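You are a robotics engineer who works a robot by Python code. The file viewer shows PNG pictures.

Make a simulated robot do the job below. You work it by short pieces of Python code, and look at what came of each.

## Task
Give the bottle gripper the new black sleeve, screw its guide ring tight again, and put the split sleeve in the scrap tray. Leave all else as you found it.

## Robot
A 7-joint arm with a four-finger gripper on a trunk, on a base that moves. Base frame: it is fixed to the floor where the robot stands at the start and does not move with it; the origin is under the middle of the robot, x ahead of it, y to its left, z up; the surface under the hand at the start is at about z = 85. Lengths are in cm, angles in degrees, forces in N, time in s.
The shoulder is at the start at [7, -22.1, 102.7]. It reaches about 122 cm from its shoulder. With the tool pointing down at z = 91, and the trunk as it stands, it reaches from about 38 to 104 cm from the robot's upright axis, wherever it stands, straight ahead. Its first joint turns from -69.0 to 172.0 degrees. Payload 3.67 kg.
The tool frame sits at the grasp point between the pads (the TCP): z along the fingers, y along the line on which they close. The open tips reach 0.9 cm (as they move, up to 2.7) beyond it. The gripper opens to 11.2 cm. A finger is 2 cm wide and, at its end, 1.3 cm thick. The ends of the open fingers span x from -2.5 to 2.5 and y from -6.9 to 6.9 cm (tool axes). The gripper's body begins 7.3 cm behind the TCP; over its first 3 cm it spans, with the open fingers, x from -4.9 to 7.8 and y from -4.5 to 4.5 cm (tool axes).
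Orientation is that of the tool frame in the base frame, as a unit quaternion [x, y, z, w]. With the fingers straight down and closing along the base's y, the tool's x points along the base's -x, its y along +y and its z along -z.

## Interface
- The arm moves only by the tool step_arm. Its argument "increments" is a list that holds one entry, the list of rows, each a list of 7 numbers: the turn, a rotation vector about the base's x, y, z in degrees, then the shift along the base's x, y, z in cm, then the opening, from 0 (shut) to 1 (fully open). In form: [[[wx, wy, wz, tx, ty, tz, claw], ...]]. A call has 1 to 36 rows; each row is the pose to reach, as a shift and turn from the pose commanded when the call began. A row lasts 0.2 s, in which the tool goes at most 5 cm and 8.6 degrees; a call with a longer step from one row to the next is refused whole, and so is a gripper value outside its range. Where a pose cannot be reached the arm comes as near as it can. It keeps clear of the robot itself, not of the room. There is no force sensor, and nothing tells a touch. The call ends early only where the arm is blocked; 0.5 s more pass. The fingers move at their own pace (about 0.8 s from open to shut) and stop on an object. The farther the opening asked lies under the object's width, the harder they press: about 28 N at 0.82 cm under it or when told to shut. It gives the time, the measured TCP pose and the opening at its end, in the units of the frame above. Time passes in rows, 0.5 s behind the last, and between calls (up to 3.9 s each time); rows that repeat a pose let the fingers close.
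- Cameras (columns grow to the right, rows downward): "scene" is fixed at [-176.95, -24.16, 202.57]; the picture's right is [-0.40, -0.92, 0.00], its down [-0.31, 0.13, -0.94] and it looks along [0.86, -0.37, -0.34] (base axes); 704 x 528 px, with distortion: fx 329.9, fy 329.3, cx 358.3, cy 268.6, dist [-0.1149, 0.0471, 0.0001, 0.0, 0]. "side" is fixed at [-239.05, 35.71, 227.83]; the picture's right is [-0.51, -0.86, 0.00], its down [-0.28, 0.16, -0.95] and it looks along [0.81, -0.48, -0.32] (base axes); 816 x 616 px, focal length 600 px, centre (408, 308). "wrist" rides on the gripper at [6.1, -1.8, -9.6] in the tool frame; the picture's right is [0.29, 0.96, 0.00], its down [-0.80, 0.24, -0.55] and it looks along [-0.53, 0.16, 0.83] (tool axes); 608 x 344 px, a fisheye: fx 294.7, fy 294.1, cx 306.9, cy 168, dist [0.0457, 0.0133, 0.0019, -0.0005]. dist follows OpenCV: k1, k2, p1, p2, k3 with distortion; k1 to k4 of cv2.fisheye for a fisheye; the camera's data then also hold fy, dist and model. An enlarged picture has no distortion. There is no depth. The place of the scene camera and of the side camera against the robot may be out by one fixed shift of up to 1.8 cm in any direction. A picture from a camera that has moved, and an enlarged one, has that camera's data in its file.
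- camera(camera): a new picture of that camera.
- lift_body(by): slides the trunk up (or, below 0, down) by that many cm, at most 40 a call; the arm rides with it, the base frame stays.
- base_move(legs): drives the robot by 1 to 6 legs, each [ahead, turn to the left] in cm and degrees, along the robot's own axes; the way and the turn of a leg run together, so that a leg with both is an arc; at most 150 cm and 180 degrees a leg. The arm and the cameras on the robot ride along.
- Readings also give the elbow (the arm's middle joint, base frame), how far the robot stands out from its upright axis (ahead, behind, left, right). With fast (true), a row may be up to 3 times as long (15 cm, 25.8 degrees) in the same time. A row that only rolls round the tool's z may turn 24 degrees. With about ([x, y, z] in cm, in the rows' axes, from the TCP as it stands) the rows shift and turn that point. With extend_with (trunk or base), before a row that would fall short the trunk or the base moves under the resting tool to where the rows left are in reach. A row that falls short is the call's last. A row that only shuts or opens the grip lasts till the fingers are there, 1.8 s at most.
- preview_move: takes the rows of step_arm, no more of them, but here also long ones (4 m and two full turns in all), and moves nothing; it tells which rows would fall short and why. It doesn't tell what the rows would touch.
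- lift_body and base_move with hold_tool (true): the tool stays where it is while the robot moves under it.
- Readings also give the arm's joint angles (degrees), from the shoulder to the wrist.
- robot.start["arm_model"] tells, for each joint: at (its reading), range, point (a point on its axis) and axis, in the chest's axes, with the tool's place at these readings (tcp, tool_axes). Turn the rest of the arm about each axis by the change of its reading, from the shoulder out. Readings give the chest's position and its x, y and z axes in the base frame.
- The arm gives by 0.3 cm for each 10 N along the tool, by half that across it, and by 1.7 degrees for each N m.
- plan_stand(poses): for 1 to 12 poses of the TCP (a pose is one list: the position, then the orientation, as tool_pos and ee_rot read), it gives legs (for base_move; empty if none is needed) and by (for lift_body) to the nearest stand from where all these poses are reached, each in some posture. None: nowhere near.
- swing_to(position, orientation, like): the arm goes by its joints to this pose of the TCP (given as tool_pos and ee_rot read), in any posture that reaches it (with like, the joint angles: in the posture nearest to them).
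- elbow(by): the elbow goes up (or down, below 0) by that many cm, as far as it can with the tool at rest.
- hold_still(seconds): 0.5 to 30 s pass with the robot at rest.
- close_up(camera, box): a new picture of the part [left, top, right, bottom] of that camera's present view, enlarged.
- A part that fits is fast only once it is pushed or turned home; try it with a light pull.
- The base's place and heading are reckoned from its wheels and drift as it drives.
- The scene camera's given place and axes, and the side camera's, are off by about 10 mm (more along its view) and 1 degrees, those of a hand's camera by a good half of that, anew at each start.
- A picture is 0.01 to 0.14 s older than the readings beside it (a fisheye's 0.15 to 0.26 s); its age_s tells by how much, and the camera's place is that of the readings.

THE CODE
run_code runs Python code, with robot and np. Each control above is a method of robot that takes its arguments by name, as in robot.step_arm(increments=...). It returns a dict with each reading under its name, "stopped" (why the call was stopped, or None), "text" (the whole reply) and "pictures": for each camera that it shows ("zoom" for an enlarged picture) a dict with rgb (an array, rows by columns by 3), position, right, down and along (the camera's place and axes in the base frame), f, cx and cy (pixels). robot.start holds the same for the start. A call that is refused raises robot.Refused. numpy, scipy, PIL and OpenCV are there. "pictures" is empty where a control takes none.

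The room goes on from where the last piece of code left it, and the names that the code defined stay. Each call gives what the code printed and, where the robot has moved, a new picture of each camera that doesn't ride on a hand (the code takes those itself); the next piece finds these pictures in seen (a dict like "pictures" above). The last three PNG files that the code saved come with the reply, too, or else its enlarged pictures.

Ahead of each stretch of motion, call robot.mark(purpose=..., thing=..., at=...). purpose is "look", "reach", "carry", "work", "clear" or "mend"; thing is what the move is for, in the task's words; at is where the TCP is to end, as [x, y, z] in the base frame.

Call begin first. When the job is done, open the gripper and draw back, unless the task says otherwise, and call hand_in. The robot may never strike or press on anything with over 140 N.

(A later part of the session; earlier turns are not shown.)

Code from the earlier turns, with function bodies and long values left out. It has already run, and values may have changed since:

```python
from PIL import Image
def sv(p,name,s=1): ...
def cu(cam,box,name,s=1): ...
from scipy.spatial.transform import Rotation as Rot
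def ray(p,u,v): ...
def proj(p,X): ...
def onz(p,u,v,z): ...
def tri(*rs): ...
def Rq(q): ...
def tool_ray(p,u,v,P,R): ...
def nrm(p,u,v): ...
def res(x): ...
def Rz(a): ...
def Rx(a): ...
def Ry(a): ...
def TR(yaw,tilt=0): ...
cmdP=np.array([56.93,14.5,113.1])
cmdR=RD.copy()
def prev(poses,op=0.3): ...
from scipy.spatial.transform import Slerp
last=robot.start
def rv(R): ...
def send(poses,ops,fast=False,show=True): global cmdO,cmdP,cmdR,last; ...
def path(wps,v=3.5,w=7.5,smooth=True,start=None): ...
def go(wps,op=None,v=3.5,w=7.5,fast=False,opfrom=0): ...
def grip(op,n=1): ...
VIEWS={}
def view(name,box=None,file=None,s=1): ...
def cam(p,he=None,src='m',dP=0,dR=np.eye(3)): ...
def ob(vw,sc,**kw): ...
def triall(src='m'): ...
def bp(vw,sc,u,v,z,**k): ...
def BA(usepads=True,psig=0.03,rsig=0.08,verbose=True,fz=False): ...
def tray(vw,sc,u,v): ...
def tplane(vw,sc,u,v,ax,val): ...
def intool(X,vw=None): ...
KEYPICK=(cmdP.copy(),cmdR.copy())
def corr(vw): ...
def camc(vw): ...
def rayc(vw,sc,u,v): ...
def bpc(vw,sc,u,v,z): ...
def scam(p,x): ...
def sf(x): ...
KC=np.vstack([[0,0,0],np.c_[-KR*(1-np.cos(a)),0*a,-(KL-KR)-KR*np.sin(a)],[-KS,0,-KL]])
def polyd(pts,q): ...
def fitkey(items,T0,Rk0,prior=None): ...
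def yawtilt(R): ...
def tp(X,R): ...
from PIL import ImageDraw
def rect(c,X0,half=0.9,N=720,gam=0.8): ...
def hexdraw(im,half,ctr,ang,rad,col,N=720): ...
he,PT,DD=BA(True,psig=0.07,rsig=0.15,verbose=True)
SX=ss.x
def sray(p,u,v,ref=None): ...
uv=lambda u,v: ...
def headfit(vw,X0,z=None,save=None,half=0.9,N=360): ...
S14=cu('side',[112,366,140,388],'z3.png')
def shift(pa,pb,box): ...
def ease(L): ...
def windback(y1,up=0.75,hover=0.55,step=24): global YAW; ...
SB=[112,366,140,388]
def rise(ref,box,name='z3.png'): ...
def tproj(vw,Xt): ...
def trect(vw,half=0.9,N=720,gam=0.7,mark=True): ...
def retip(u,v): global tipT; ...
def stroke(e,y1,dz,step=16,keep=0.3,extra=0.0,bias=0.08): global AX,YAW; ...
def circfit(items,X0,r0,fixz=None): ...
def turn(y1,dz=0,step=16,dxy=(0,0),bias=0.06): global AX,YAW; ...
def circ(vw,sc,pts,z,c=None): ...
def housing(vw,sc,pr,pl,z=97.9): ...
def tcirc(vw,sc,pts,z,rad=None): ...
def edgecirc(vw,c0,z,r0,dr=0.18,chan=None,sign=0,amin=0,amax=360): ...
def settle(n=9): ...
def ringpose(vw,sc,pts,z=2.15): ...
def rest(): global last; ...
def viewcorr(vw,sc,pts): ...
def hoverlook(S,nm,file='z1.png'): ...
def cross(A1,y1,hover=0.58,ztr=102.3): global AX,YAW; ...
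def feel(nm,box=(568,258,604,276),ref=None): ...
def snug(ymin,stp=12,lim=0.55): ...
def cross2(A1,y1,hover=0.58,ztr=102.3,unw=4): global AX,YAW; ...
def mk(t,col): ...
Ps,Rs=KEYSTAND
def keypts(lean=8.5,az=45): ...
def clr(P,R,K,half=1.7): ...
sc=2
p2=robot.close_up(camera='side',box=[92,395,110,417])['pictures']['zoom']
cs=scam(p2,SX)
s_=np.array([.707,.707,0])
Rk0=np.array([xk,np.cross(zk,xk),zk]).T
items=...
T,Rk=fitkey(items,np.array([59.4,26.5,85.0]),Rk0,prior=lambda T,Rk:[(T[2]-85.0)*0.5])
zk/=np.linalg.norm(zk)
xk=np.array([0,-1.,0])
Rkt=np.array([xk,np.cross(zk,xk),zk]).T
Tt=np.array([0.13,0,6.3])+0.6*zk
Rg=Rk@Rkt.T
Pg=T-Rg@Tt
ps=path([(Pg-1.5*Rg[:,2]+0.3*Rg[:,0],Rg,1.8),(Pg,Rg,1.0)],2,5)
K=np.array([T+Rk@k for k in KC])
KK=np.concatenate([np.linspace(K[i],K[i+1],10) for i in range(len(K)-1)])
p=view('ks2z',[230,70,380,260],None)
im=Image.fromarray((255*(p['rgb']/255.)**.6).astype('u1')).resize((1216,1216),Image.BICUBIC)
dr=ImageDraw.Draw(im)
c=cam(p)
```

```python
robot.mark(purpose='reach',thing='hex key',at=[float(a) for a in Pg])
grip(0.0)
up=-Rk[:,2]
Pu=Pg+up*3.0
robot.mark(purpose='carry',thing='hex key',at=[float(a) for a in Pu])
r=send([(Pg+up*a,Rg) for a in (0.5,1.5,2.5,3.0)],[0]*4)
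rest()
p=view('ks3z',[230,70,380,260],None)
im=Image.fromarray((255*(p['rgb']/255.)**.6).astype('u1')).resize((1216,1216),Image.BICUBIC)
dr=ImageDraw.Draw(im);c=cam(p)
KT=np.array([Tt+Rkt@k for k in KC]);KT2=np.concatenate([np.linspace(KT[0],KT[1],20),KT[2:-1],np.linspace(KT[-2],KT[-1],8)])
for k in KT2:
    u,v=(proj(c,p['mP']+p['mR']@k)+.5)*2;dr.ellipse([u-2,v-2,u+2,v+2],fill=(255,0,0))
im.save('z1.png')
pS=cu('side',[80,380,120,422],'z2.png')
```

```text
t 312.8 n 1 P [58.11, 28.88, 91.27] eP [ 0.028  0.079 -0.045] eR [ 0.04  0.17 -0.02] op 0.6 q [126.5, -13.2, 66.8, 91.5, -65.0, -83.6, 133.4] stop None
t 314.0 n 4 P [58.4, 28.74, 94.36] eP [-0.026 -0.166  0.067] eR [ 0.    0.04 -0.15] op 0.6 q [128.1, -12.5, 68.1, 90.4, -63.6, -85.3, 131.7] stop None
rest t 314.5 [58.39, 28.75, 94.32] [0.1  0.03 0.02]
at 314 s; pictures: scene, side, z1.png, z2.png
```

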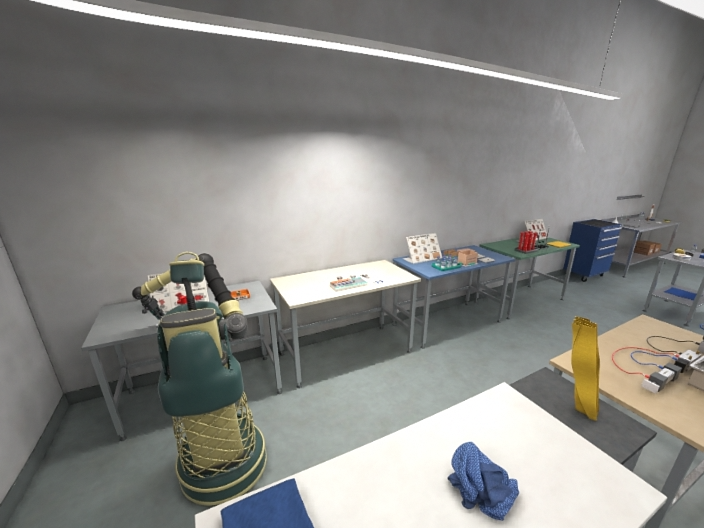

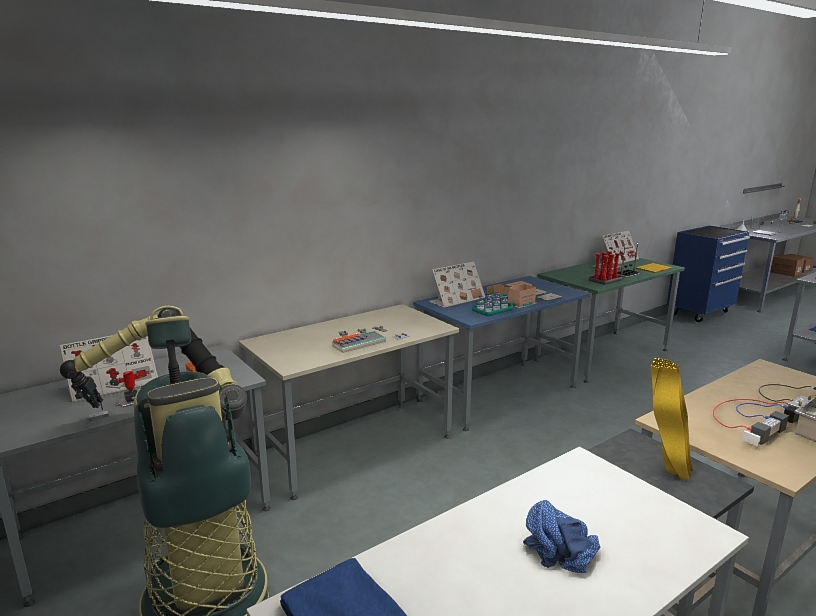

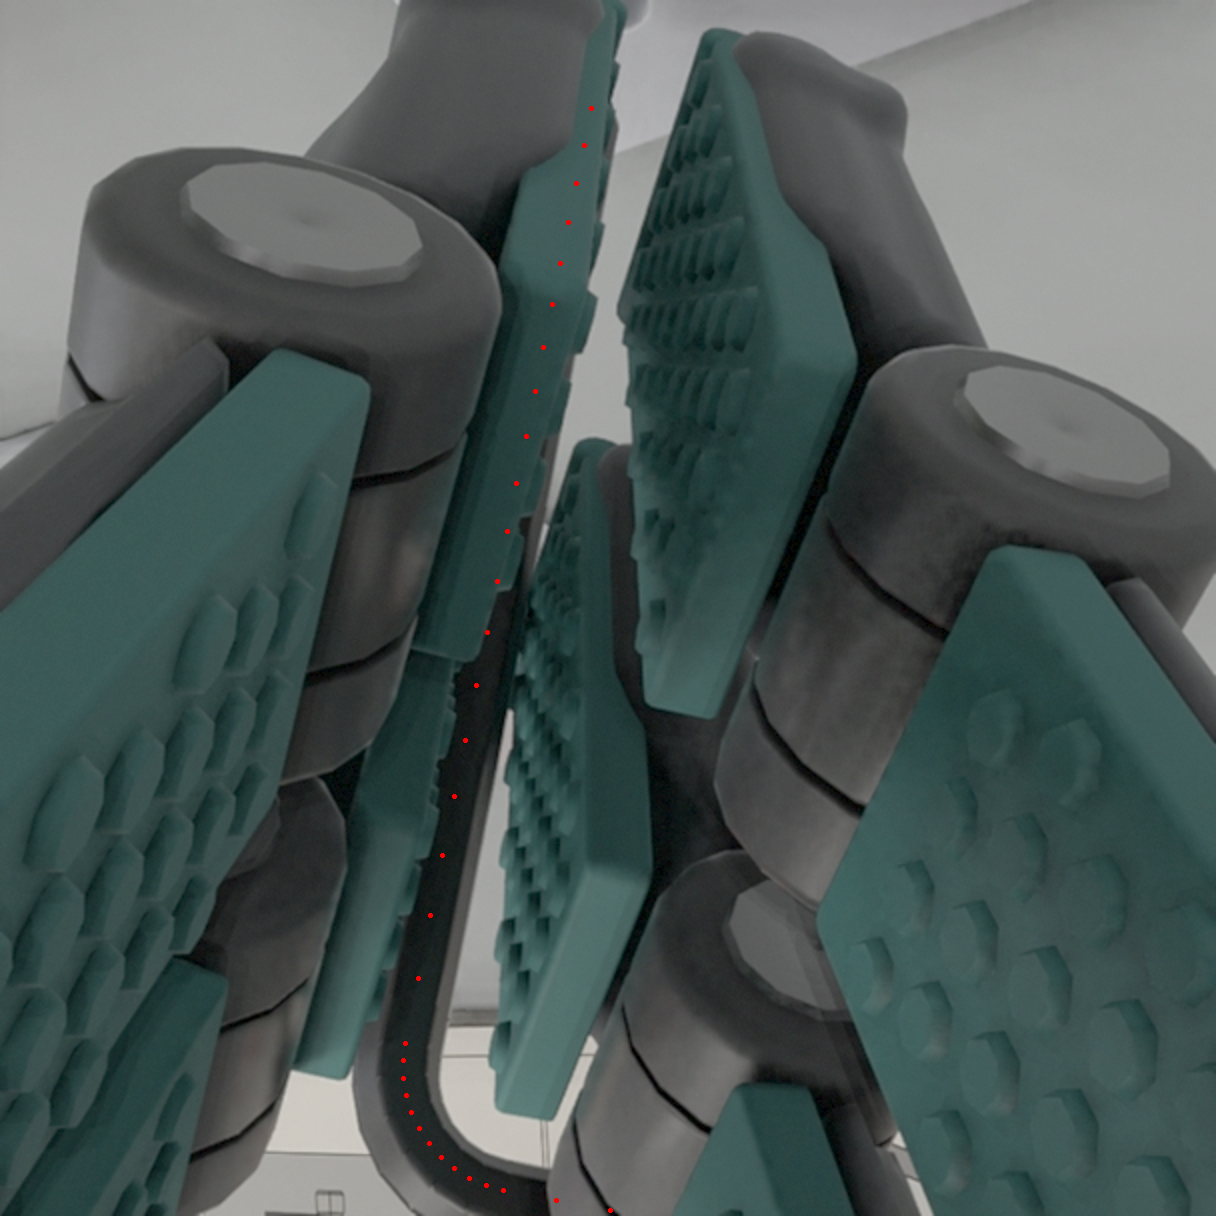

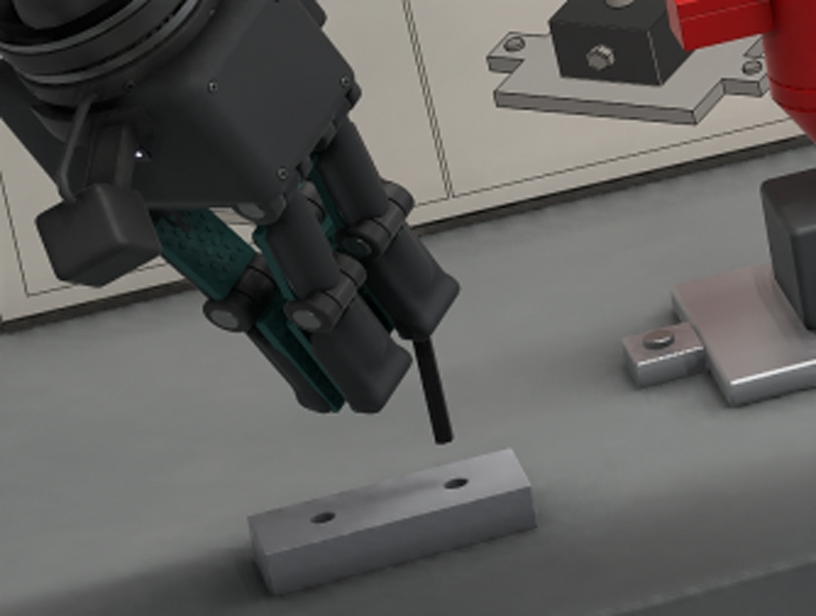

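```python
Pp,Rp=KEYPICK
Tworld=Pp+Rp@np.array([0.13,0,6.3]);Pf=Tworld-Rp@Tt;print(Tworld,Pf)
print(np.array([Pf+Rp@k for k in KT])[[0,1,-2,-1]].round(2))
B=np.array([cmdP,[55.0,22,100.5],[55.5,3,101.5],[Pf[0],Pf[1],97.0],Pf+[0,0,1.3]])
from math import comb
tt=np.linspace(0,1,200);C=sum(comb(4,i)*np.outer((1-tt)**(4-i)*tt**i,B[i]) for i in range(5))
sl_=np.r_[0,np.cumsum(np.linalg.norm(np.diff(C,axis=0),axis=1))];Ltot=sl_[-1];print(Ltot)
slp=Slerp([0,1],Rot.from_matrix(np.array([cmdR,Rp])));print(np.linalg.norm(rv(Rp@cmdR.T)))
n=19;u=np.arange(1,n+1)/n;fs=u*u*(3-2*u)*0.6+0.4*u
ps=[]
for f in fs:
    P=np.array([np.interp(f*Ltot,sl_,C[:,k]) for k in range(3)]);g=np.clip((np.clip(f/0.93,0,1)*0.6+0.4*np.interp(f,fs,u)) if False else np.interp(f,fs,u)/0.88,0,1)
    ps.append((P,slp(g).as_matrix()))
hand=np.array([[x,y,z] for x,z in((-4.9,-7.3),(7.8,-7.3),(-4.9,-12),(7.8,-12)) for y in(-4.5,4.5)]+[[x,y,2.7] for x in(-2.5,2.5) for y in(-1.8,1.8)]+list(KT))
pv=(cmdP,cmdR)
for P,R in ps:
    W=P+hand@R.T;m=W[:,2]<102
    dfx=np.min(np.hypot(W[m,0]-68.7,np.maximum(0,abs(W[m,1]-12.4)-4)))-3.4
    print(P.round(1),'step %.1f %.1f'%(np.linalg.norm(P-pv[0]),np.linalg.norm(rv(R@pv[1].T))),'lowest %.1f fixture %.1f'%(W[:,2].min(),dfx));pv=(P,R)
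prev(ps)
```

```text
[62.51  -2.504 86.164] [63.085 -8.701 89.01 ]
[[ 62.51  -2.5   86.16]
 [ 63.29 -10.88  86.21]
 [ 64.16 -11.6   86.21]
 [ 66.65 -11.37  86.21]]
43.44802596255995
96.0681069972272
[58.1 28.1 95. ] step 1.1 5.7 lowest 88.4 fixture 9.2
[57.6 26.9 95.8] step 1.5 5.7 lowest 89.0 fixture 8.4
[57.3 25.2 96.6] step 1.9 5.7 lowest 89.8 fixture 7.2
[56.9 23.3 97.4] step 2.1 5.7 lowest 90.5 fixture 5.7
[56.7 21.  98. ] step 2.4 5.7 lowest 91.2 fixture 4.4
[56.6 18.4 98.6] step 2.6 5.7 lowest 91.8 fixture 3.8
[56.6 15.7 99. ] step 2.8 5.7 lowest 92.4 fixture 3.8
[56.8 12.8 99.2] step 2.9 5.7 lowest 92.8 fixture 3.6
[57.2  9.9 99.2] step 2.9 5.7 lowest 93.1 fixture 3.4
[57.7  7.  99.1] step 3.0 5.7 lowest 93.2 fixture 4.1
[58.3  4.1 98.8] step 2.9 5.7 lowest 93.2 fixture 5.6
[59.   1.4 98.2] step 2.9 5.7 lowest 93.1 fixture 6.1
[59.8 -1.2 97.5] step 2.8 5.7 lowest 92.8 fixture 6.4
[60.6 -3.5 96.6] step 2.6 5.7 lowest 92.4 fixture 7.2
[61.4 -5.4 95.5] step 2.4 5.7 lowest 91.7 fixture 8.1
[62.1 -7.  94.2] step 2.1 5.7 lowest 90.6 fixture 8.4
[62.7 -8.  92.8] step 1.8 4.1 lowest 89.3 fixture 8.8
[63.  -8.6 91.4] step 1.5 0.0 lowest 87.9 fixture 9.1
[63.1 -8.7 90.3] step 1.1 0.0 lowest 86.8 fixture 9.1
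every row is in reach
at 314 s; pictures: scene, side
```

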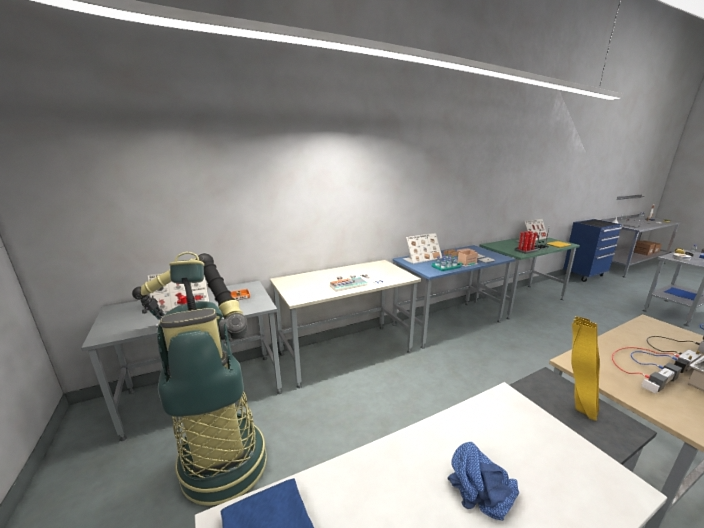

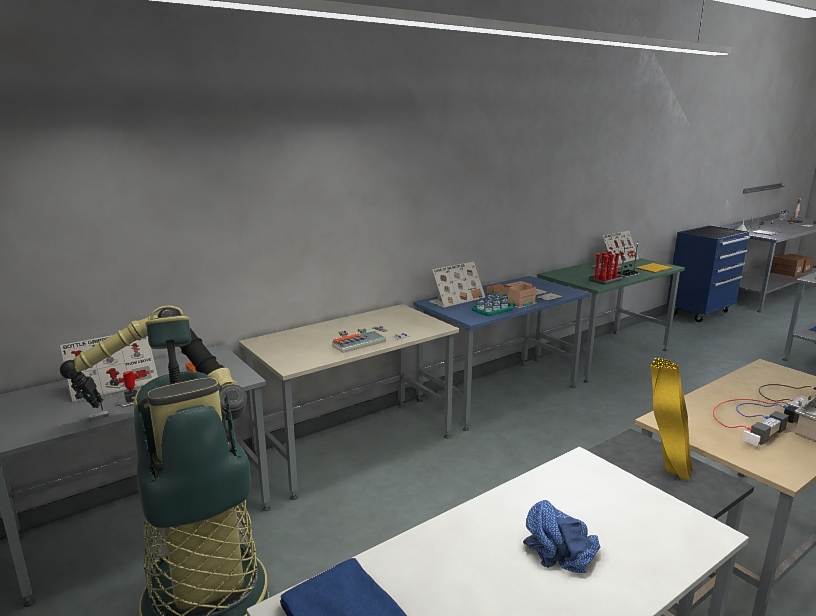

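```python
robot.mark(purpose='carry',thing='hex key',at=[float(a) for a in ps[-1][0]])
r=send(ps,[0]*len(ps))
rest()
view('kr0',None,'z2.png',2)
p=view('kr1z',[190,40,440,290],None)
im=Image.fromarray((255*(p['rgb']/255.)**.7).astype('u1')).resize((1216,1216),Image.BICUBIC)
dr=ImageDraw.Draw(im);c=cam(p)
for k in KT2:
    u,v=(proj(c,p['mP']+p['mR']@k)+.5)*2;dr.ellipse([u-2,v-2,u+2,v+2],fill=(255,0,0))
for k in ['r1a','r1b','r2a','r2b','r2c','r2d','cb1','cb2','pc1','boltR','tR1','tR2']:
    u,v=(proj(c,PT[k])+.5)*2;dr.ellipse([u-3,v-3,u+3,v+3],fill=(0,255,0));dr.text((u+4,v),k,fill=(0,255,0))
im.save('z1.png')
```

```text
t 319.3 n 19 P [62.99, -8.75, 90.3] eP [-0.095 -0.049 -0.01 ] eR [ 0.32 -0.07  0.04] op 0.6 q [94.9, 61.1, 81.7, 117.5, -36.0, -44.0, 114.5] stop None
rest t 319.8 [62.99, -8.75, 90.29] [ 0.25 -0.09  0.22]
at 320 s; pictures: scene, side, z2.png, z1.png
```

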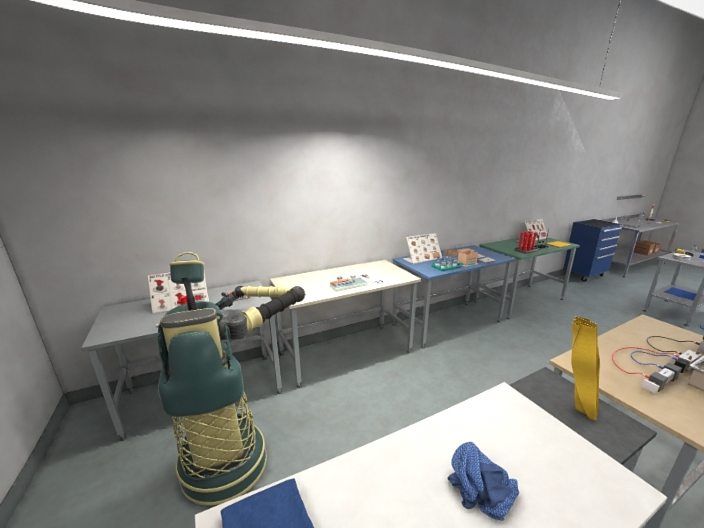

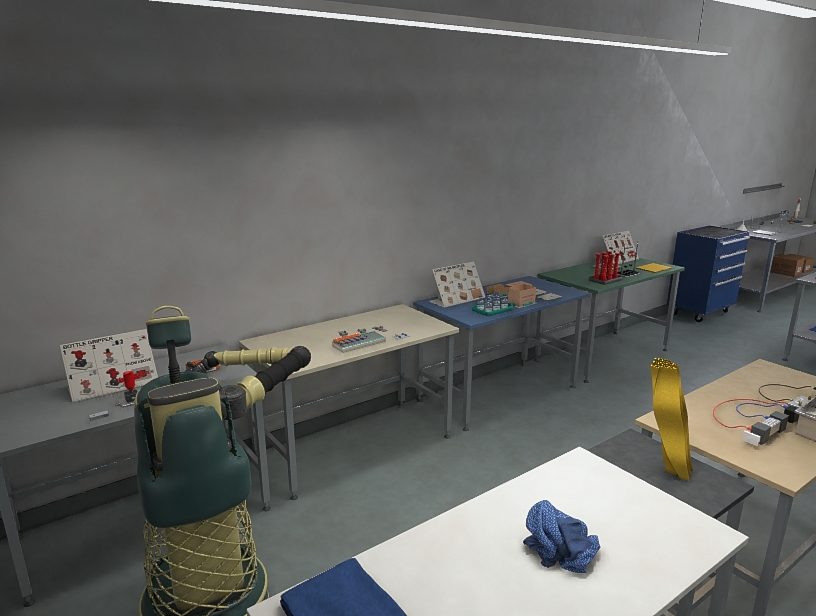

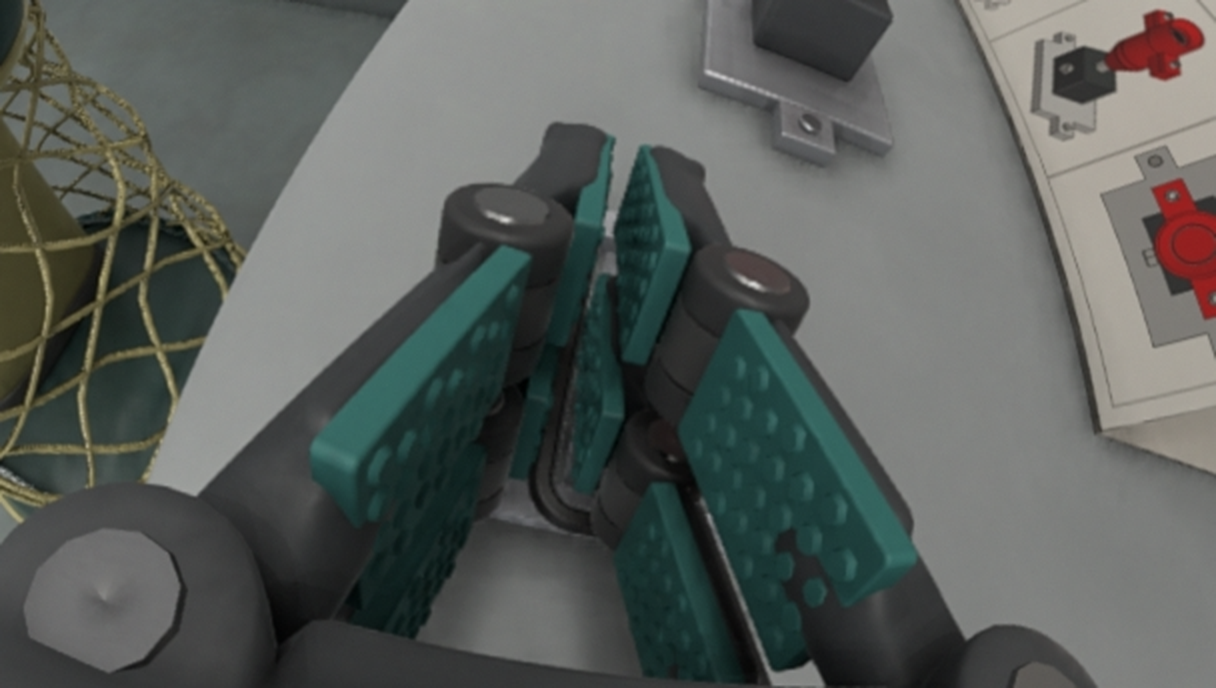

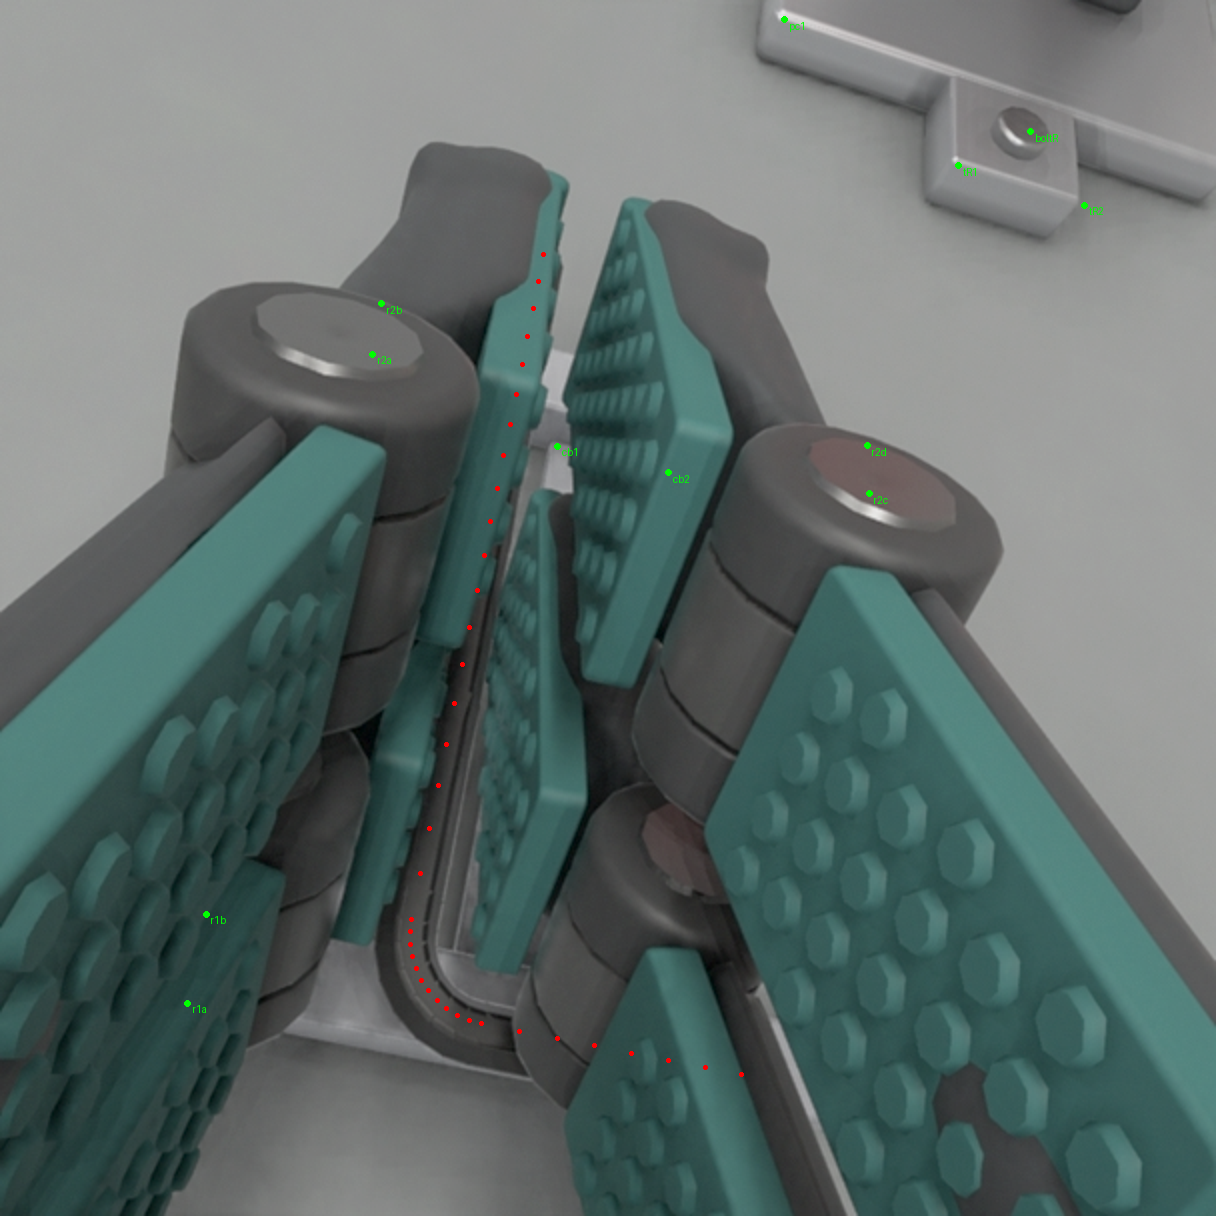

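```python
print(last['elbow'],last.get('chest'))
Pd=Pf+[0.04,0.03,0.03]
robot.mark(purpose='carry',thing='hex key',at=[float(a) for a in Pd])
r=send([(Pd+[0,0,.8],Rp),(Pd+[0,0,.3],Rp),(Pd,Rp)],[0]*3)
rest()
p=view('kr2z',[190,40,440,290],None)
im=Image.fromarray((255*(p['rgb']/255.)**.7).astype('u1')).resize((1216,1216),Image.BICUBIC)
dr=ImageDraw.Draw(im);c=cam(p)
for k in KT2:
    u,v=(proj(c,p['mP']+p['mR']@k)+.5)*2;dr.ellipse([u-2,v-2,u+2,v+2],fill=(255,0,0))
for k in ['r1a','r1b','r2a','r2b','r2c','r2d','cb1','cb2','pc1','boltR','tR1','tR2']:
    u,v=(proj(c,PT[k])+.5)*2;dr.ellipse([u-3,v-3,u+3,v+3],fill=(0,255,0));dr.text((u+4,v),k,fill=(0,255,0))
im.save('z1.png')
print([(k,v['mP']) for k,v in VIEWS.items()][:12])
```

```text
[35.19, -65.7, 104.69] None
t 320.7 n 3 P [63.01, -8.66, 89.09] eP [-0.115  0.011  0.05 ] eR [ 0.25 -0.09  0.22] op 0.6 q [94.2, 60.9, 81.1, 117.4, -36.0, -43.3, 113.4] stop None
rest t 321.2 [62.99, -8.67, 89.1] [ 0.25 -0.09  0.22]
[('W0', array([ 56.96,  14.52, 113.06])), ('A', array([ 56.96,  14.52, 113.06])), ('B', array([ 56.96,  14.52, 113.06])), ('A2', array([ 56.96,  14.52, 113.06])), ('B2', array([ 56.96,  14.52, 113.06])), ('F', array([ 56.96,  14.52, 113.06])), ('W1', array([ 60.19,  -1.03, 107.96])), ('K1', array([ 60.19,  -1.03, 107.96])), ('G1', array([ 60.19,  -1.03, 107.96])), ('G1b', array([ 60.19,  -1.03, 107.96])), ('W2', array([63.47, -9.64, 93.93])), ('K2', array([63.47, -9.64, 93.93]))]
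at 321 s; pictures: scene, side, z1.png
```

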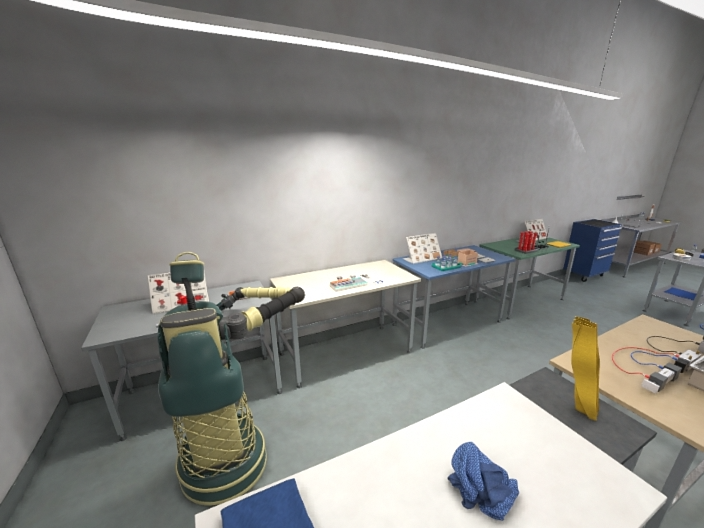

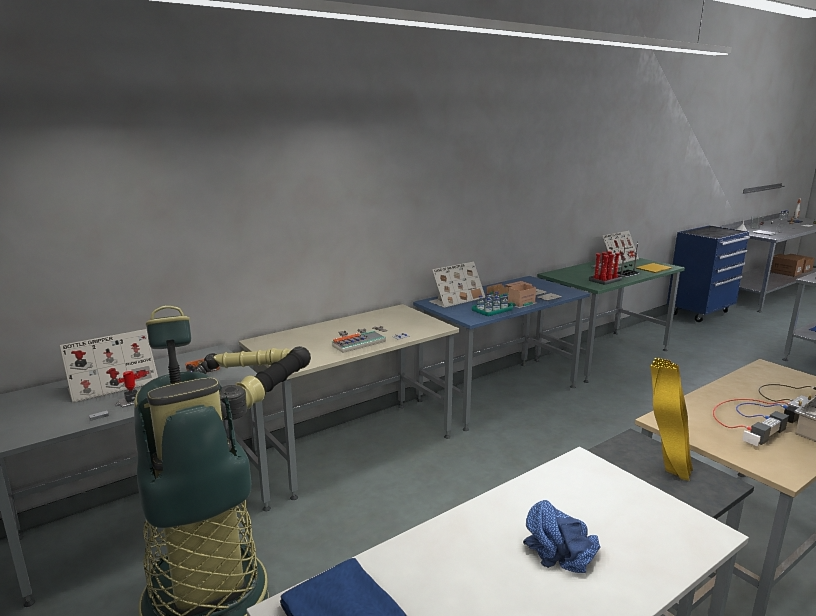

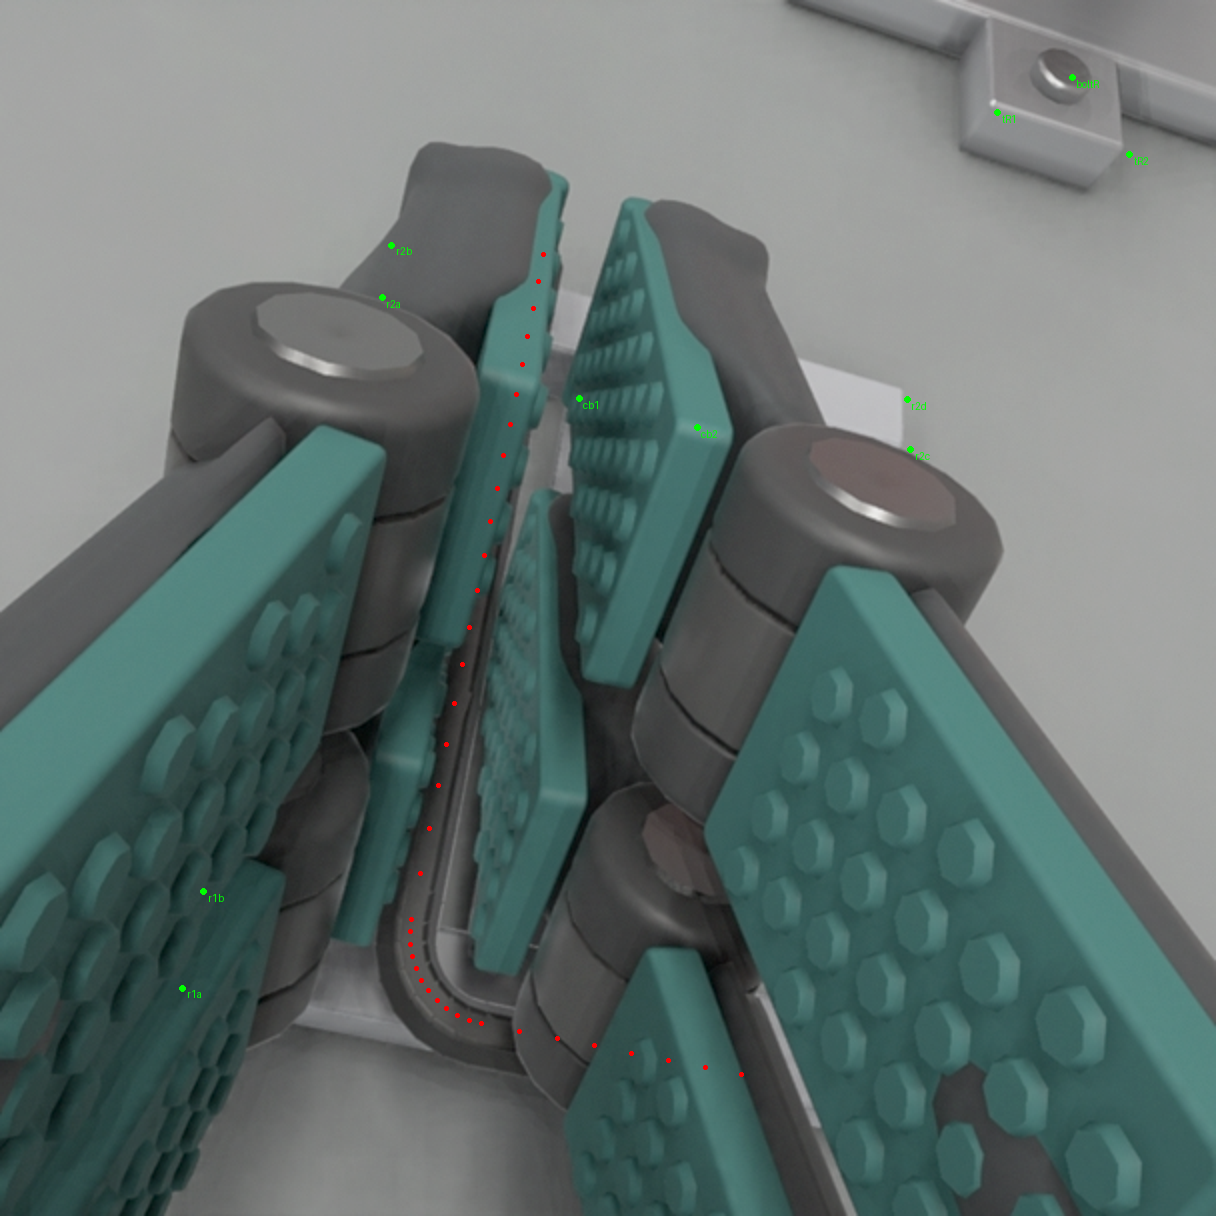

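```python
Pd2=Pd+[0,0.16,-0.04]
robot.mark(purpose='carry',thing='hex key',at=[float(a) for a in Pd2])
r=send([(Pd2,Rp)],[0])
Pend=np.array([58.0,-8.0,108.0]);Rend=TR(-70,25)
robot.mark(purpose='clear',thing='hex key',at=[float(a) for a in Pend])
grip(0.17)
ps=path([(Pd2+[0,-0.6,2.2],Rp,1.5),(Pd2+[-0.8,-1.0,7],TR(-82,55),3),(Pend,Rend,3.5)],3,7)
ops=[0.17 if i<2 else min(0.7,0.17+0.13*(i-1)) for i in range(len(ps))]
print(len(ps));prev(ps)
r=send(ps,ops)
rest()
view('fin0',None,'z1.png',2)
```

```text
t 322.0 n 1 P [63.15, -8.74, 89.26] eP [ 0.025 -0.229  0.26 ] eR [ 0.32 -0.07  0.04] op 0.6 q [94.2, 60.7, 81.0, 117.4, -36.1, -43.1, 113.5] stop None
t 322.6 n 1 P [62.99, -8.47, 89.01] eP [-0.135  0.041  0.01 ] eR [ 0.26 -0.23  0.14] op 1.87 q [94.2, 60.8, 81.0, 117.5, -36.2, -43.1, 113.5] stop None
9
every row is in reach
t 324.9 n 9 P [58.14, -7.98, 108.07] eP [0.14 0.02 0.07] eR [-0.09 -0.18  0.31] op 7.85 q [122.7, 48.6, 80.8, 114.8, -46.6, -77.4, 134.3] stop None
rest t 325.4 [57.86, -7.85, 108.01] [-0.01 -0.07  0.26]
at 325 s; pictures: scene, side, z1.png
```

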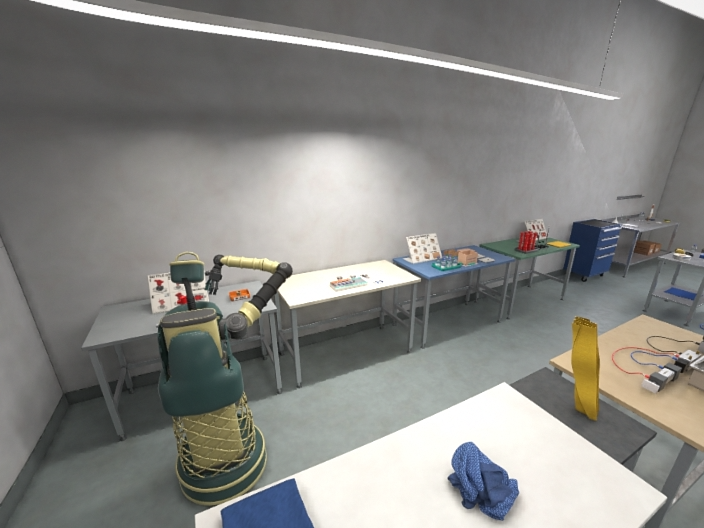

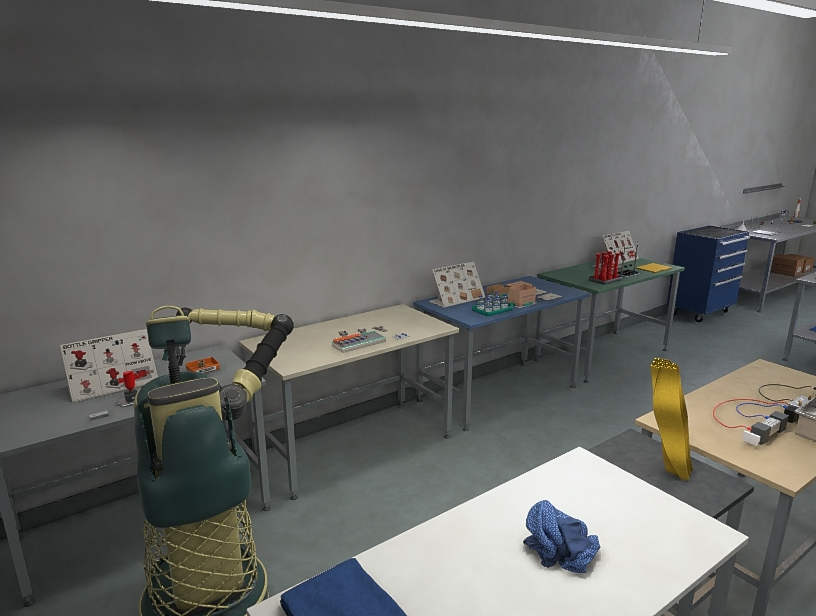

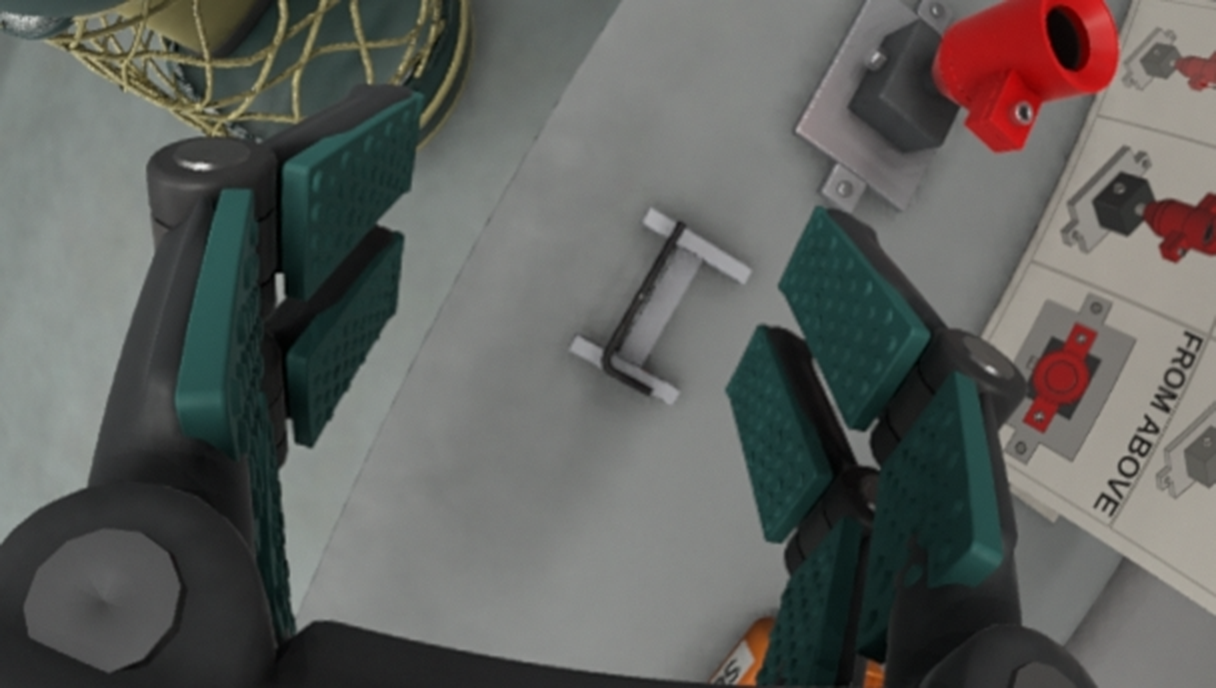

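```python
a=view('fk',[270,90,390,215],None);b=view('fg',[440,0,580,100],None)
k1=VIEWS['K1']
def I(p,h=600,g=.8):
    im=Image.fromarray((255*(p['rgb']/255.)**g).astype('u1'));return im.resize((int(im.size[0]*h/im.size[1]),h),Image.BICUBIC)
def row(L,f):
    W=Image.new('RGB',(sum(i.size[0] for i in L),L[0].size[1]));x=0
    for i in L: W.paste(i,(x,0));x+=i.size[0]
    W.save(f)
row([I(k1),I(a)],'z1.png')
s1=robot.close_up(camera='side',box=SB)['pictures']['zoom'];s2=robot.close_up(camera='side',box=[180,350,226,380])['pictures']['zoom']
row([I(b),I(s1)],'z2.png')
s3=robot.close_up(camera='scene',box=[220,282,260,310])['pictures']['zoom']
row([I(s2),I(s3)],'z3.png')
print('left head',np.round(shift(S14,s1,(296,325,332,341)),2),'right head',np.round(shift(S14,s1,(568,258,604,276)),2))
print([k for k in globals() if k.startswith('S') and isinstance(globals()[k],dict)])
```

```text
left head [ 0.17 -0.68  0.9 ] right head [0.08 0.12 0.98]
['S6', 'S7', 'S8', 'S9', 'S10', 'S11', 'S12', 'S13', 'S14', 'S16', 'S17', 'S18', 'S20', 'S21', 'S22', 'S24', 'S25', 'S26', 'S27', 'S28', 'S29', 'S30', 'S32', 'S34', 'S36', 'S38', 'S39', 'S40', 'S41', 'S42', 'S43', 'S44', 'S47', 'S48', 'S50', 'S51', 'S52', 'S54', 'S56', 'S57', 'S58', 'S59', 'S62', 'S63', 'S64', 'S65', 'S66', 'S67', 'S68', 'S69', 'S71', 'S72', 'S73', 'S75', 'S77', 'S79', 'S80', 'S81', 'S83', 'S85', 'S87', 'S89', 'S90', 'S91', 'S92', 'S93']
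at 325 s; pictures: z1.png, z2.png, z3.png
```

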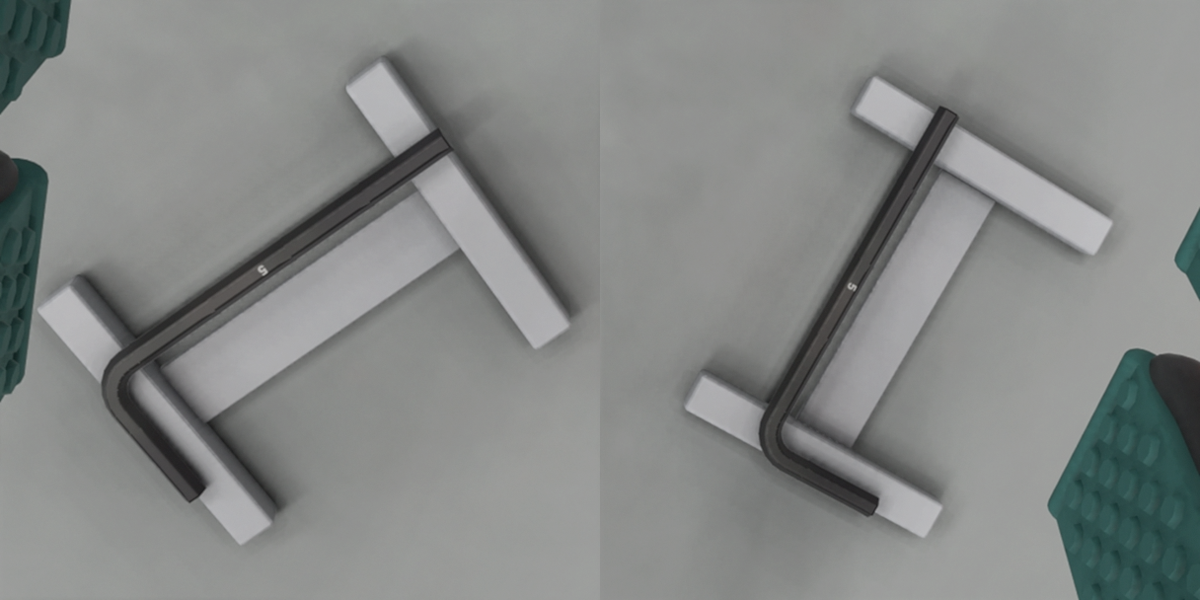

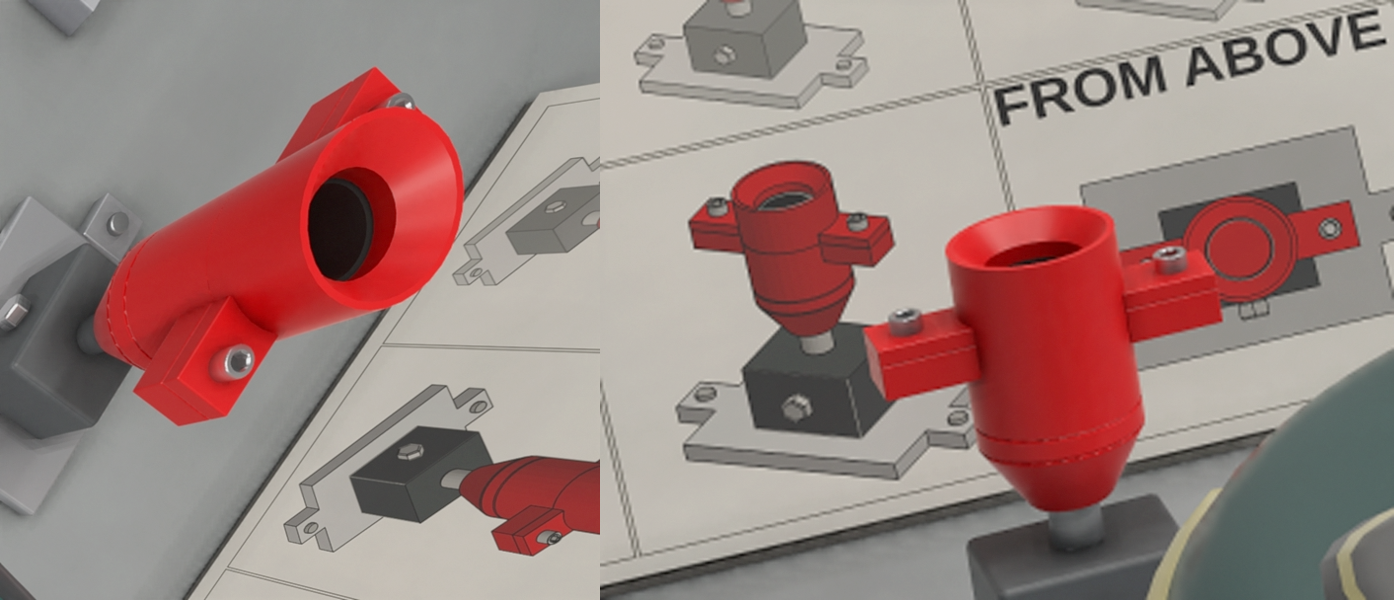

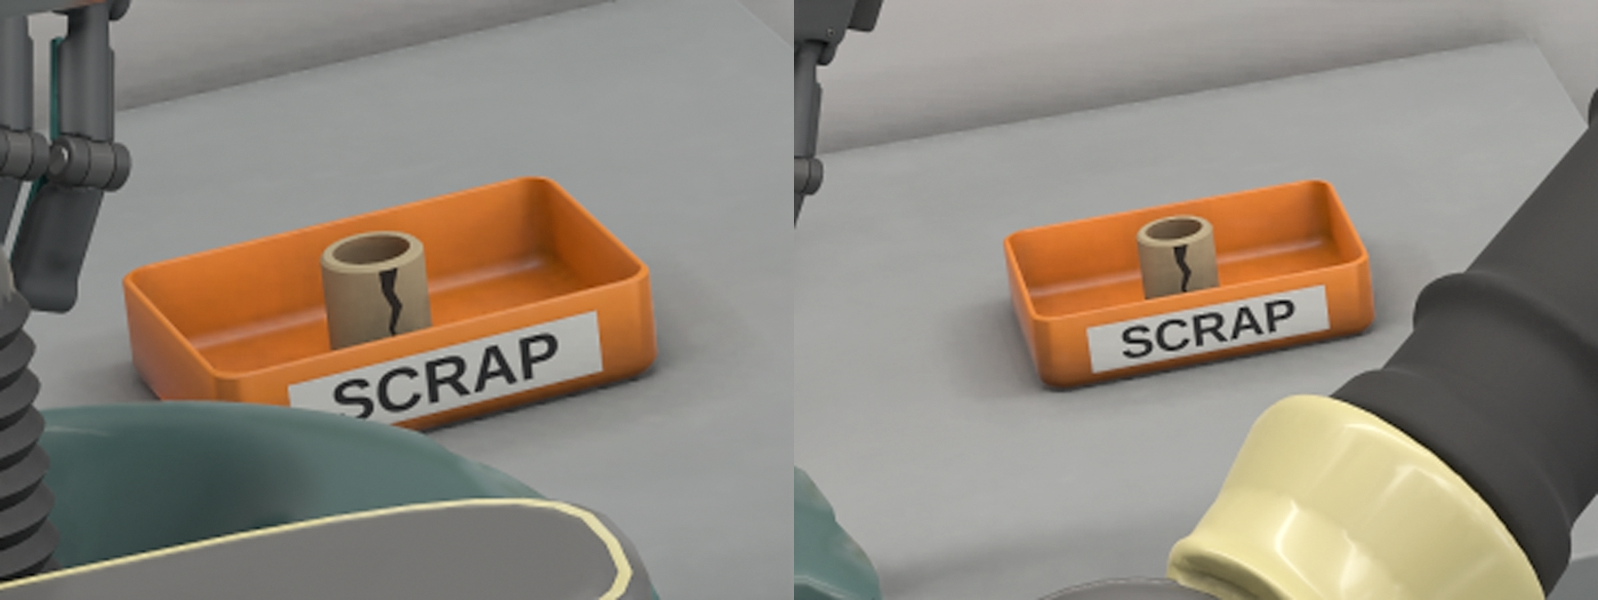

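```python
for k in ['S6','S7','S8','S9','S10','S11','S12','S13','S14','S16']:
    p=globals()[k]
    if 'rgb' in p and abs(p['f']-s1['f'])<1 and np.allclose(p['along'],s1['along'],atol=1e-4):
        print(k,'left',np.round(shift(p,s1,(296,318,332,341)),2),'right',np.round(shift(p,s1,(568,255,604,276)),2),'ring',np.round(shift(p,s1,(350,205,540,280)),2))
c1=robot.close_up(camera='side',box=[58,326,162,404])['pictures']['zoom'];sv(c1,'z1.png',2)
```

```text
S7 left [147.74 241.3    0.94] right [-101.84  313.89    0.92] ring [ 93.01 165.93   0.89]
S8 left [78.21 56.21  0.78] right [-404.34  337.18    0.91] ring [ 78.14 177.87   0.91]
S9 left [482.3  -67.13   0.58] right [-404.03  337.11    0.88] ring [ 42.86 176.08   0.74]
S13 left [0.36 0.05 0.74] right [0.2  0.24 0.96] ring [-0.09  0.05  0.95]
S14 left [ 63.57 -78.25   0.65] right [0.19 0.23 0.96] ring [-0.1   0.06  0.95]
S16 left [65.3  12.27  0.61] right [0.25 0.32 0.92] ring [-0.16  0.03  0.94]
at 325 s; pictures: z1.png
```

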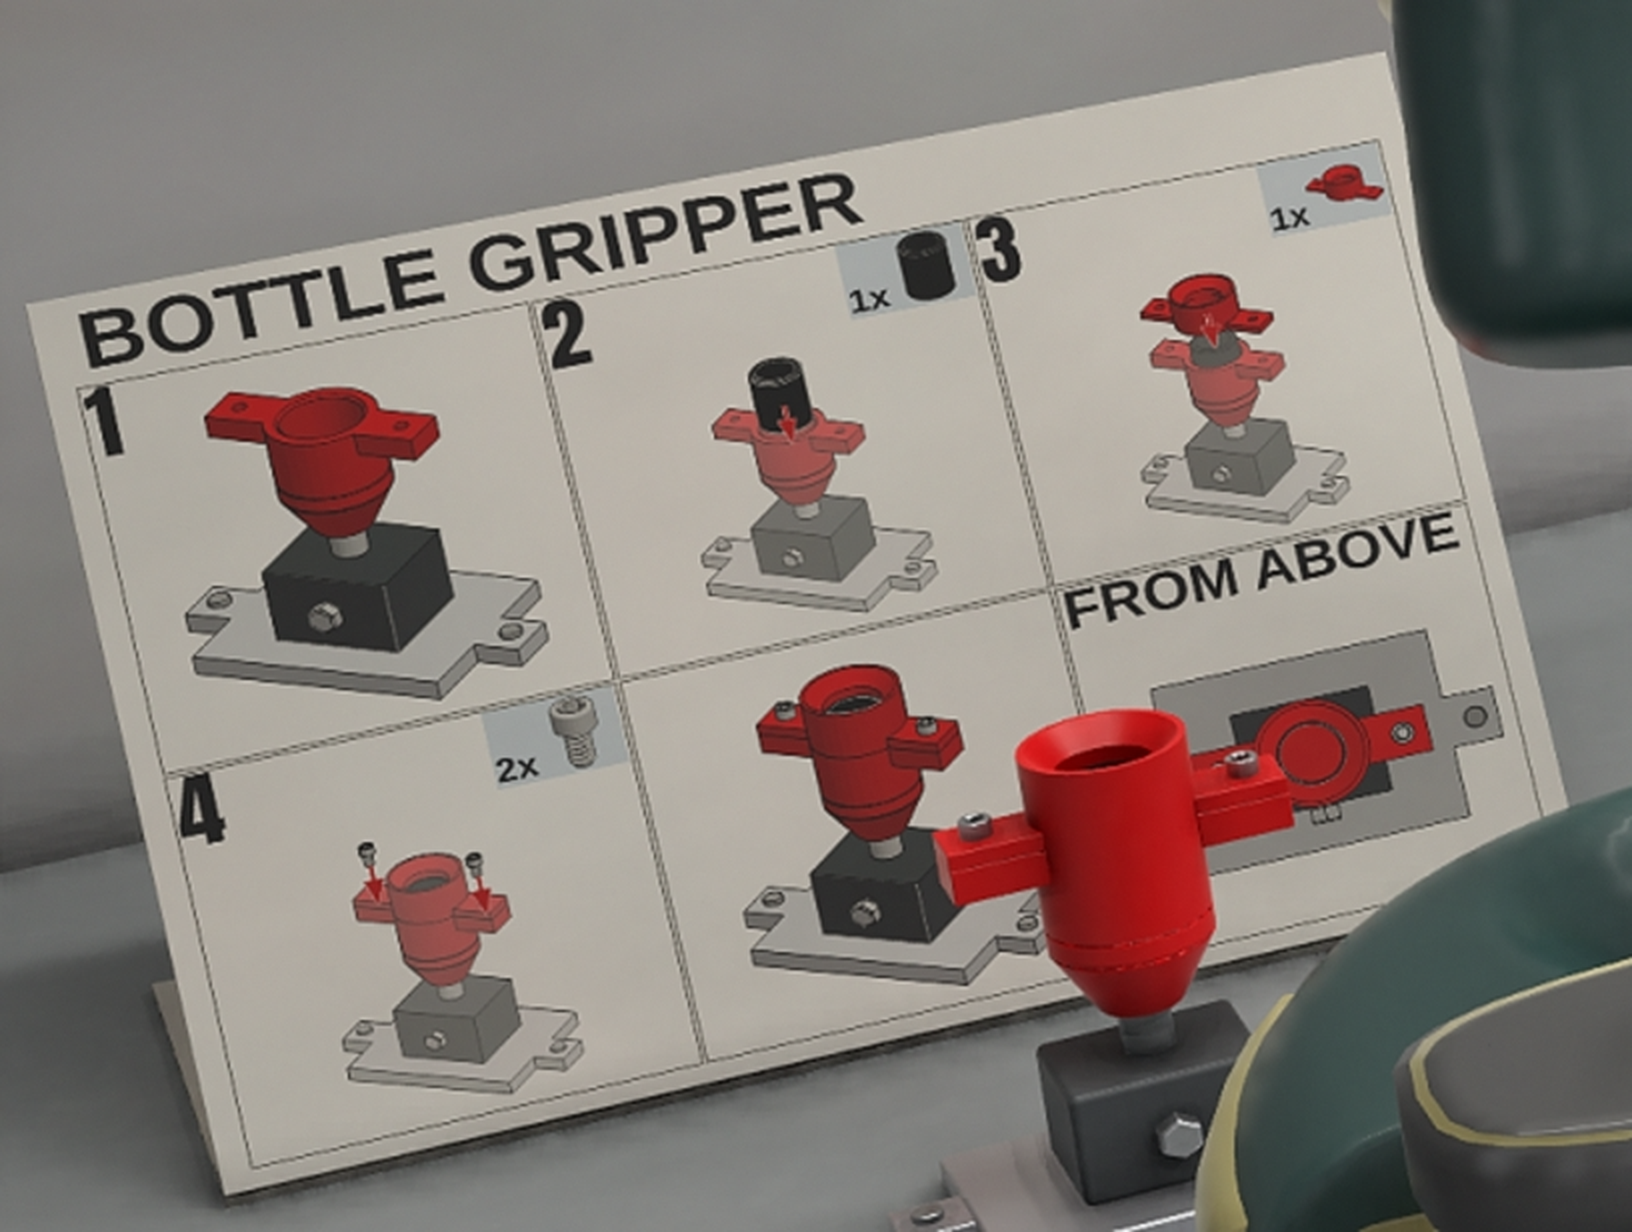

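Request:
hand_in()

```text
Handed in.
```

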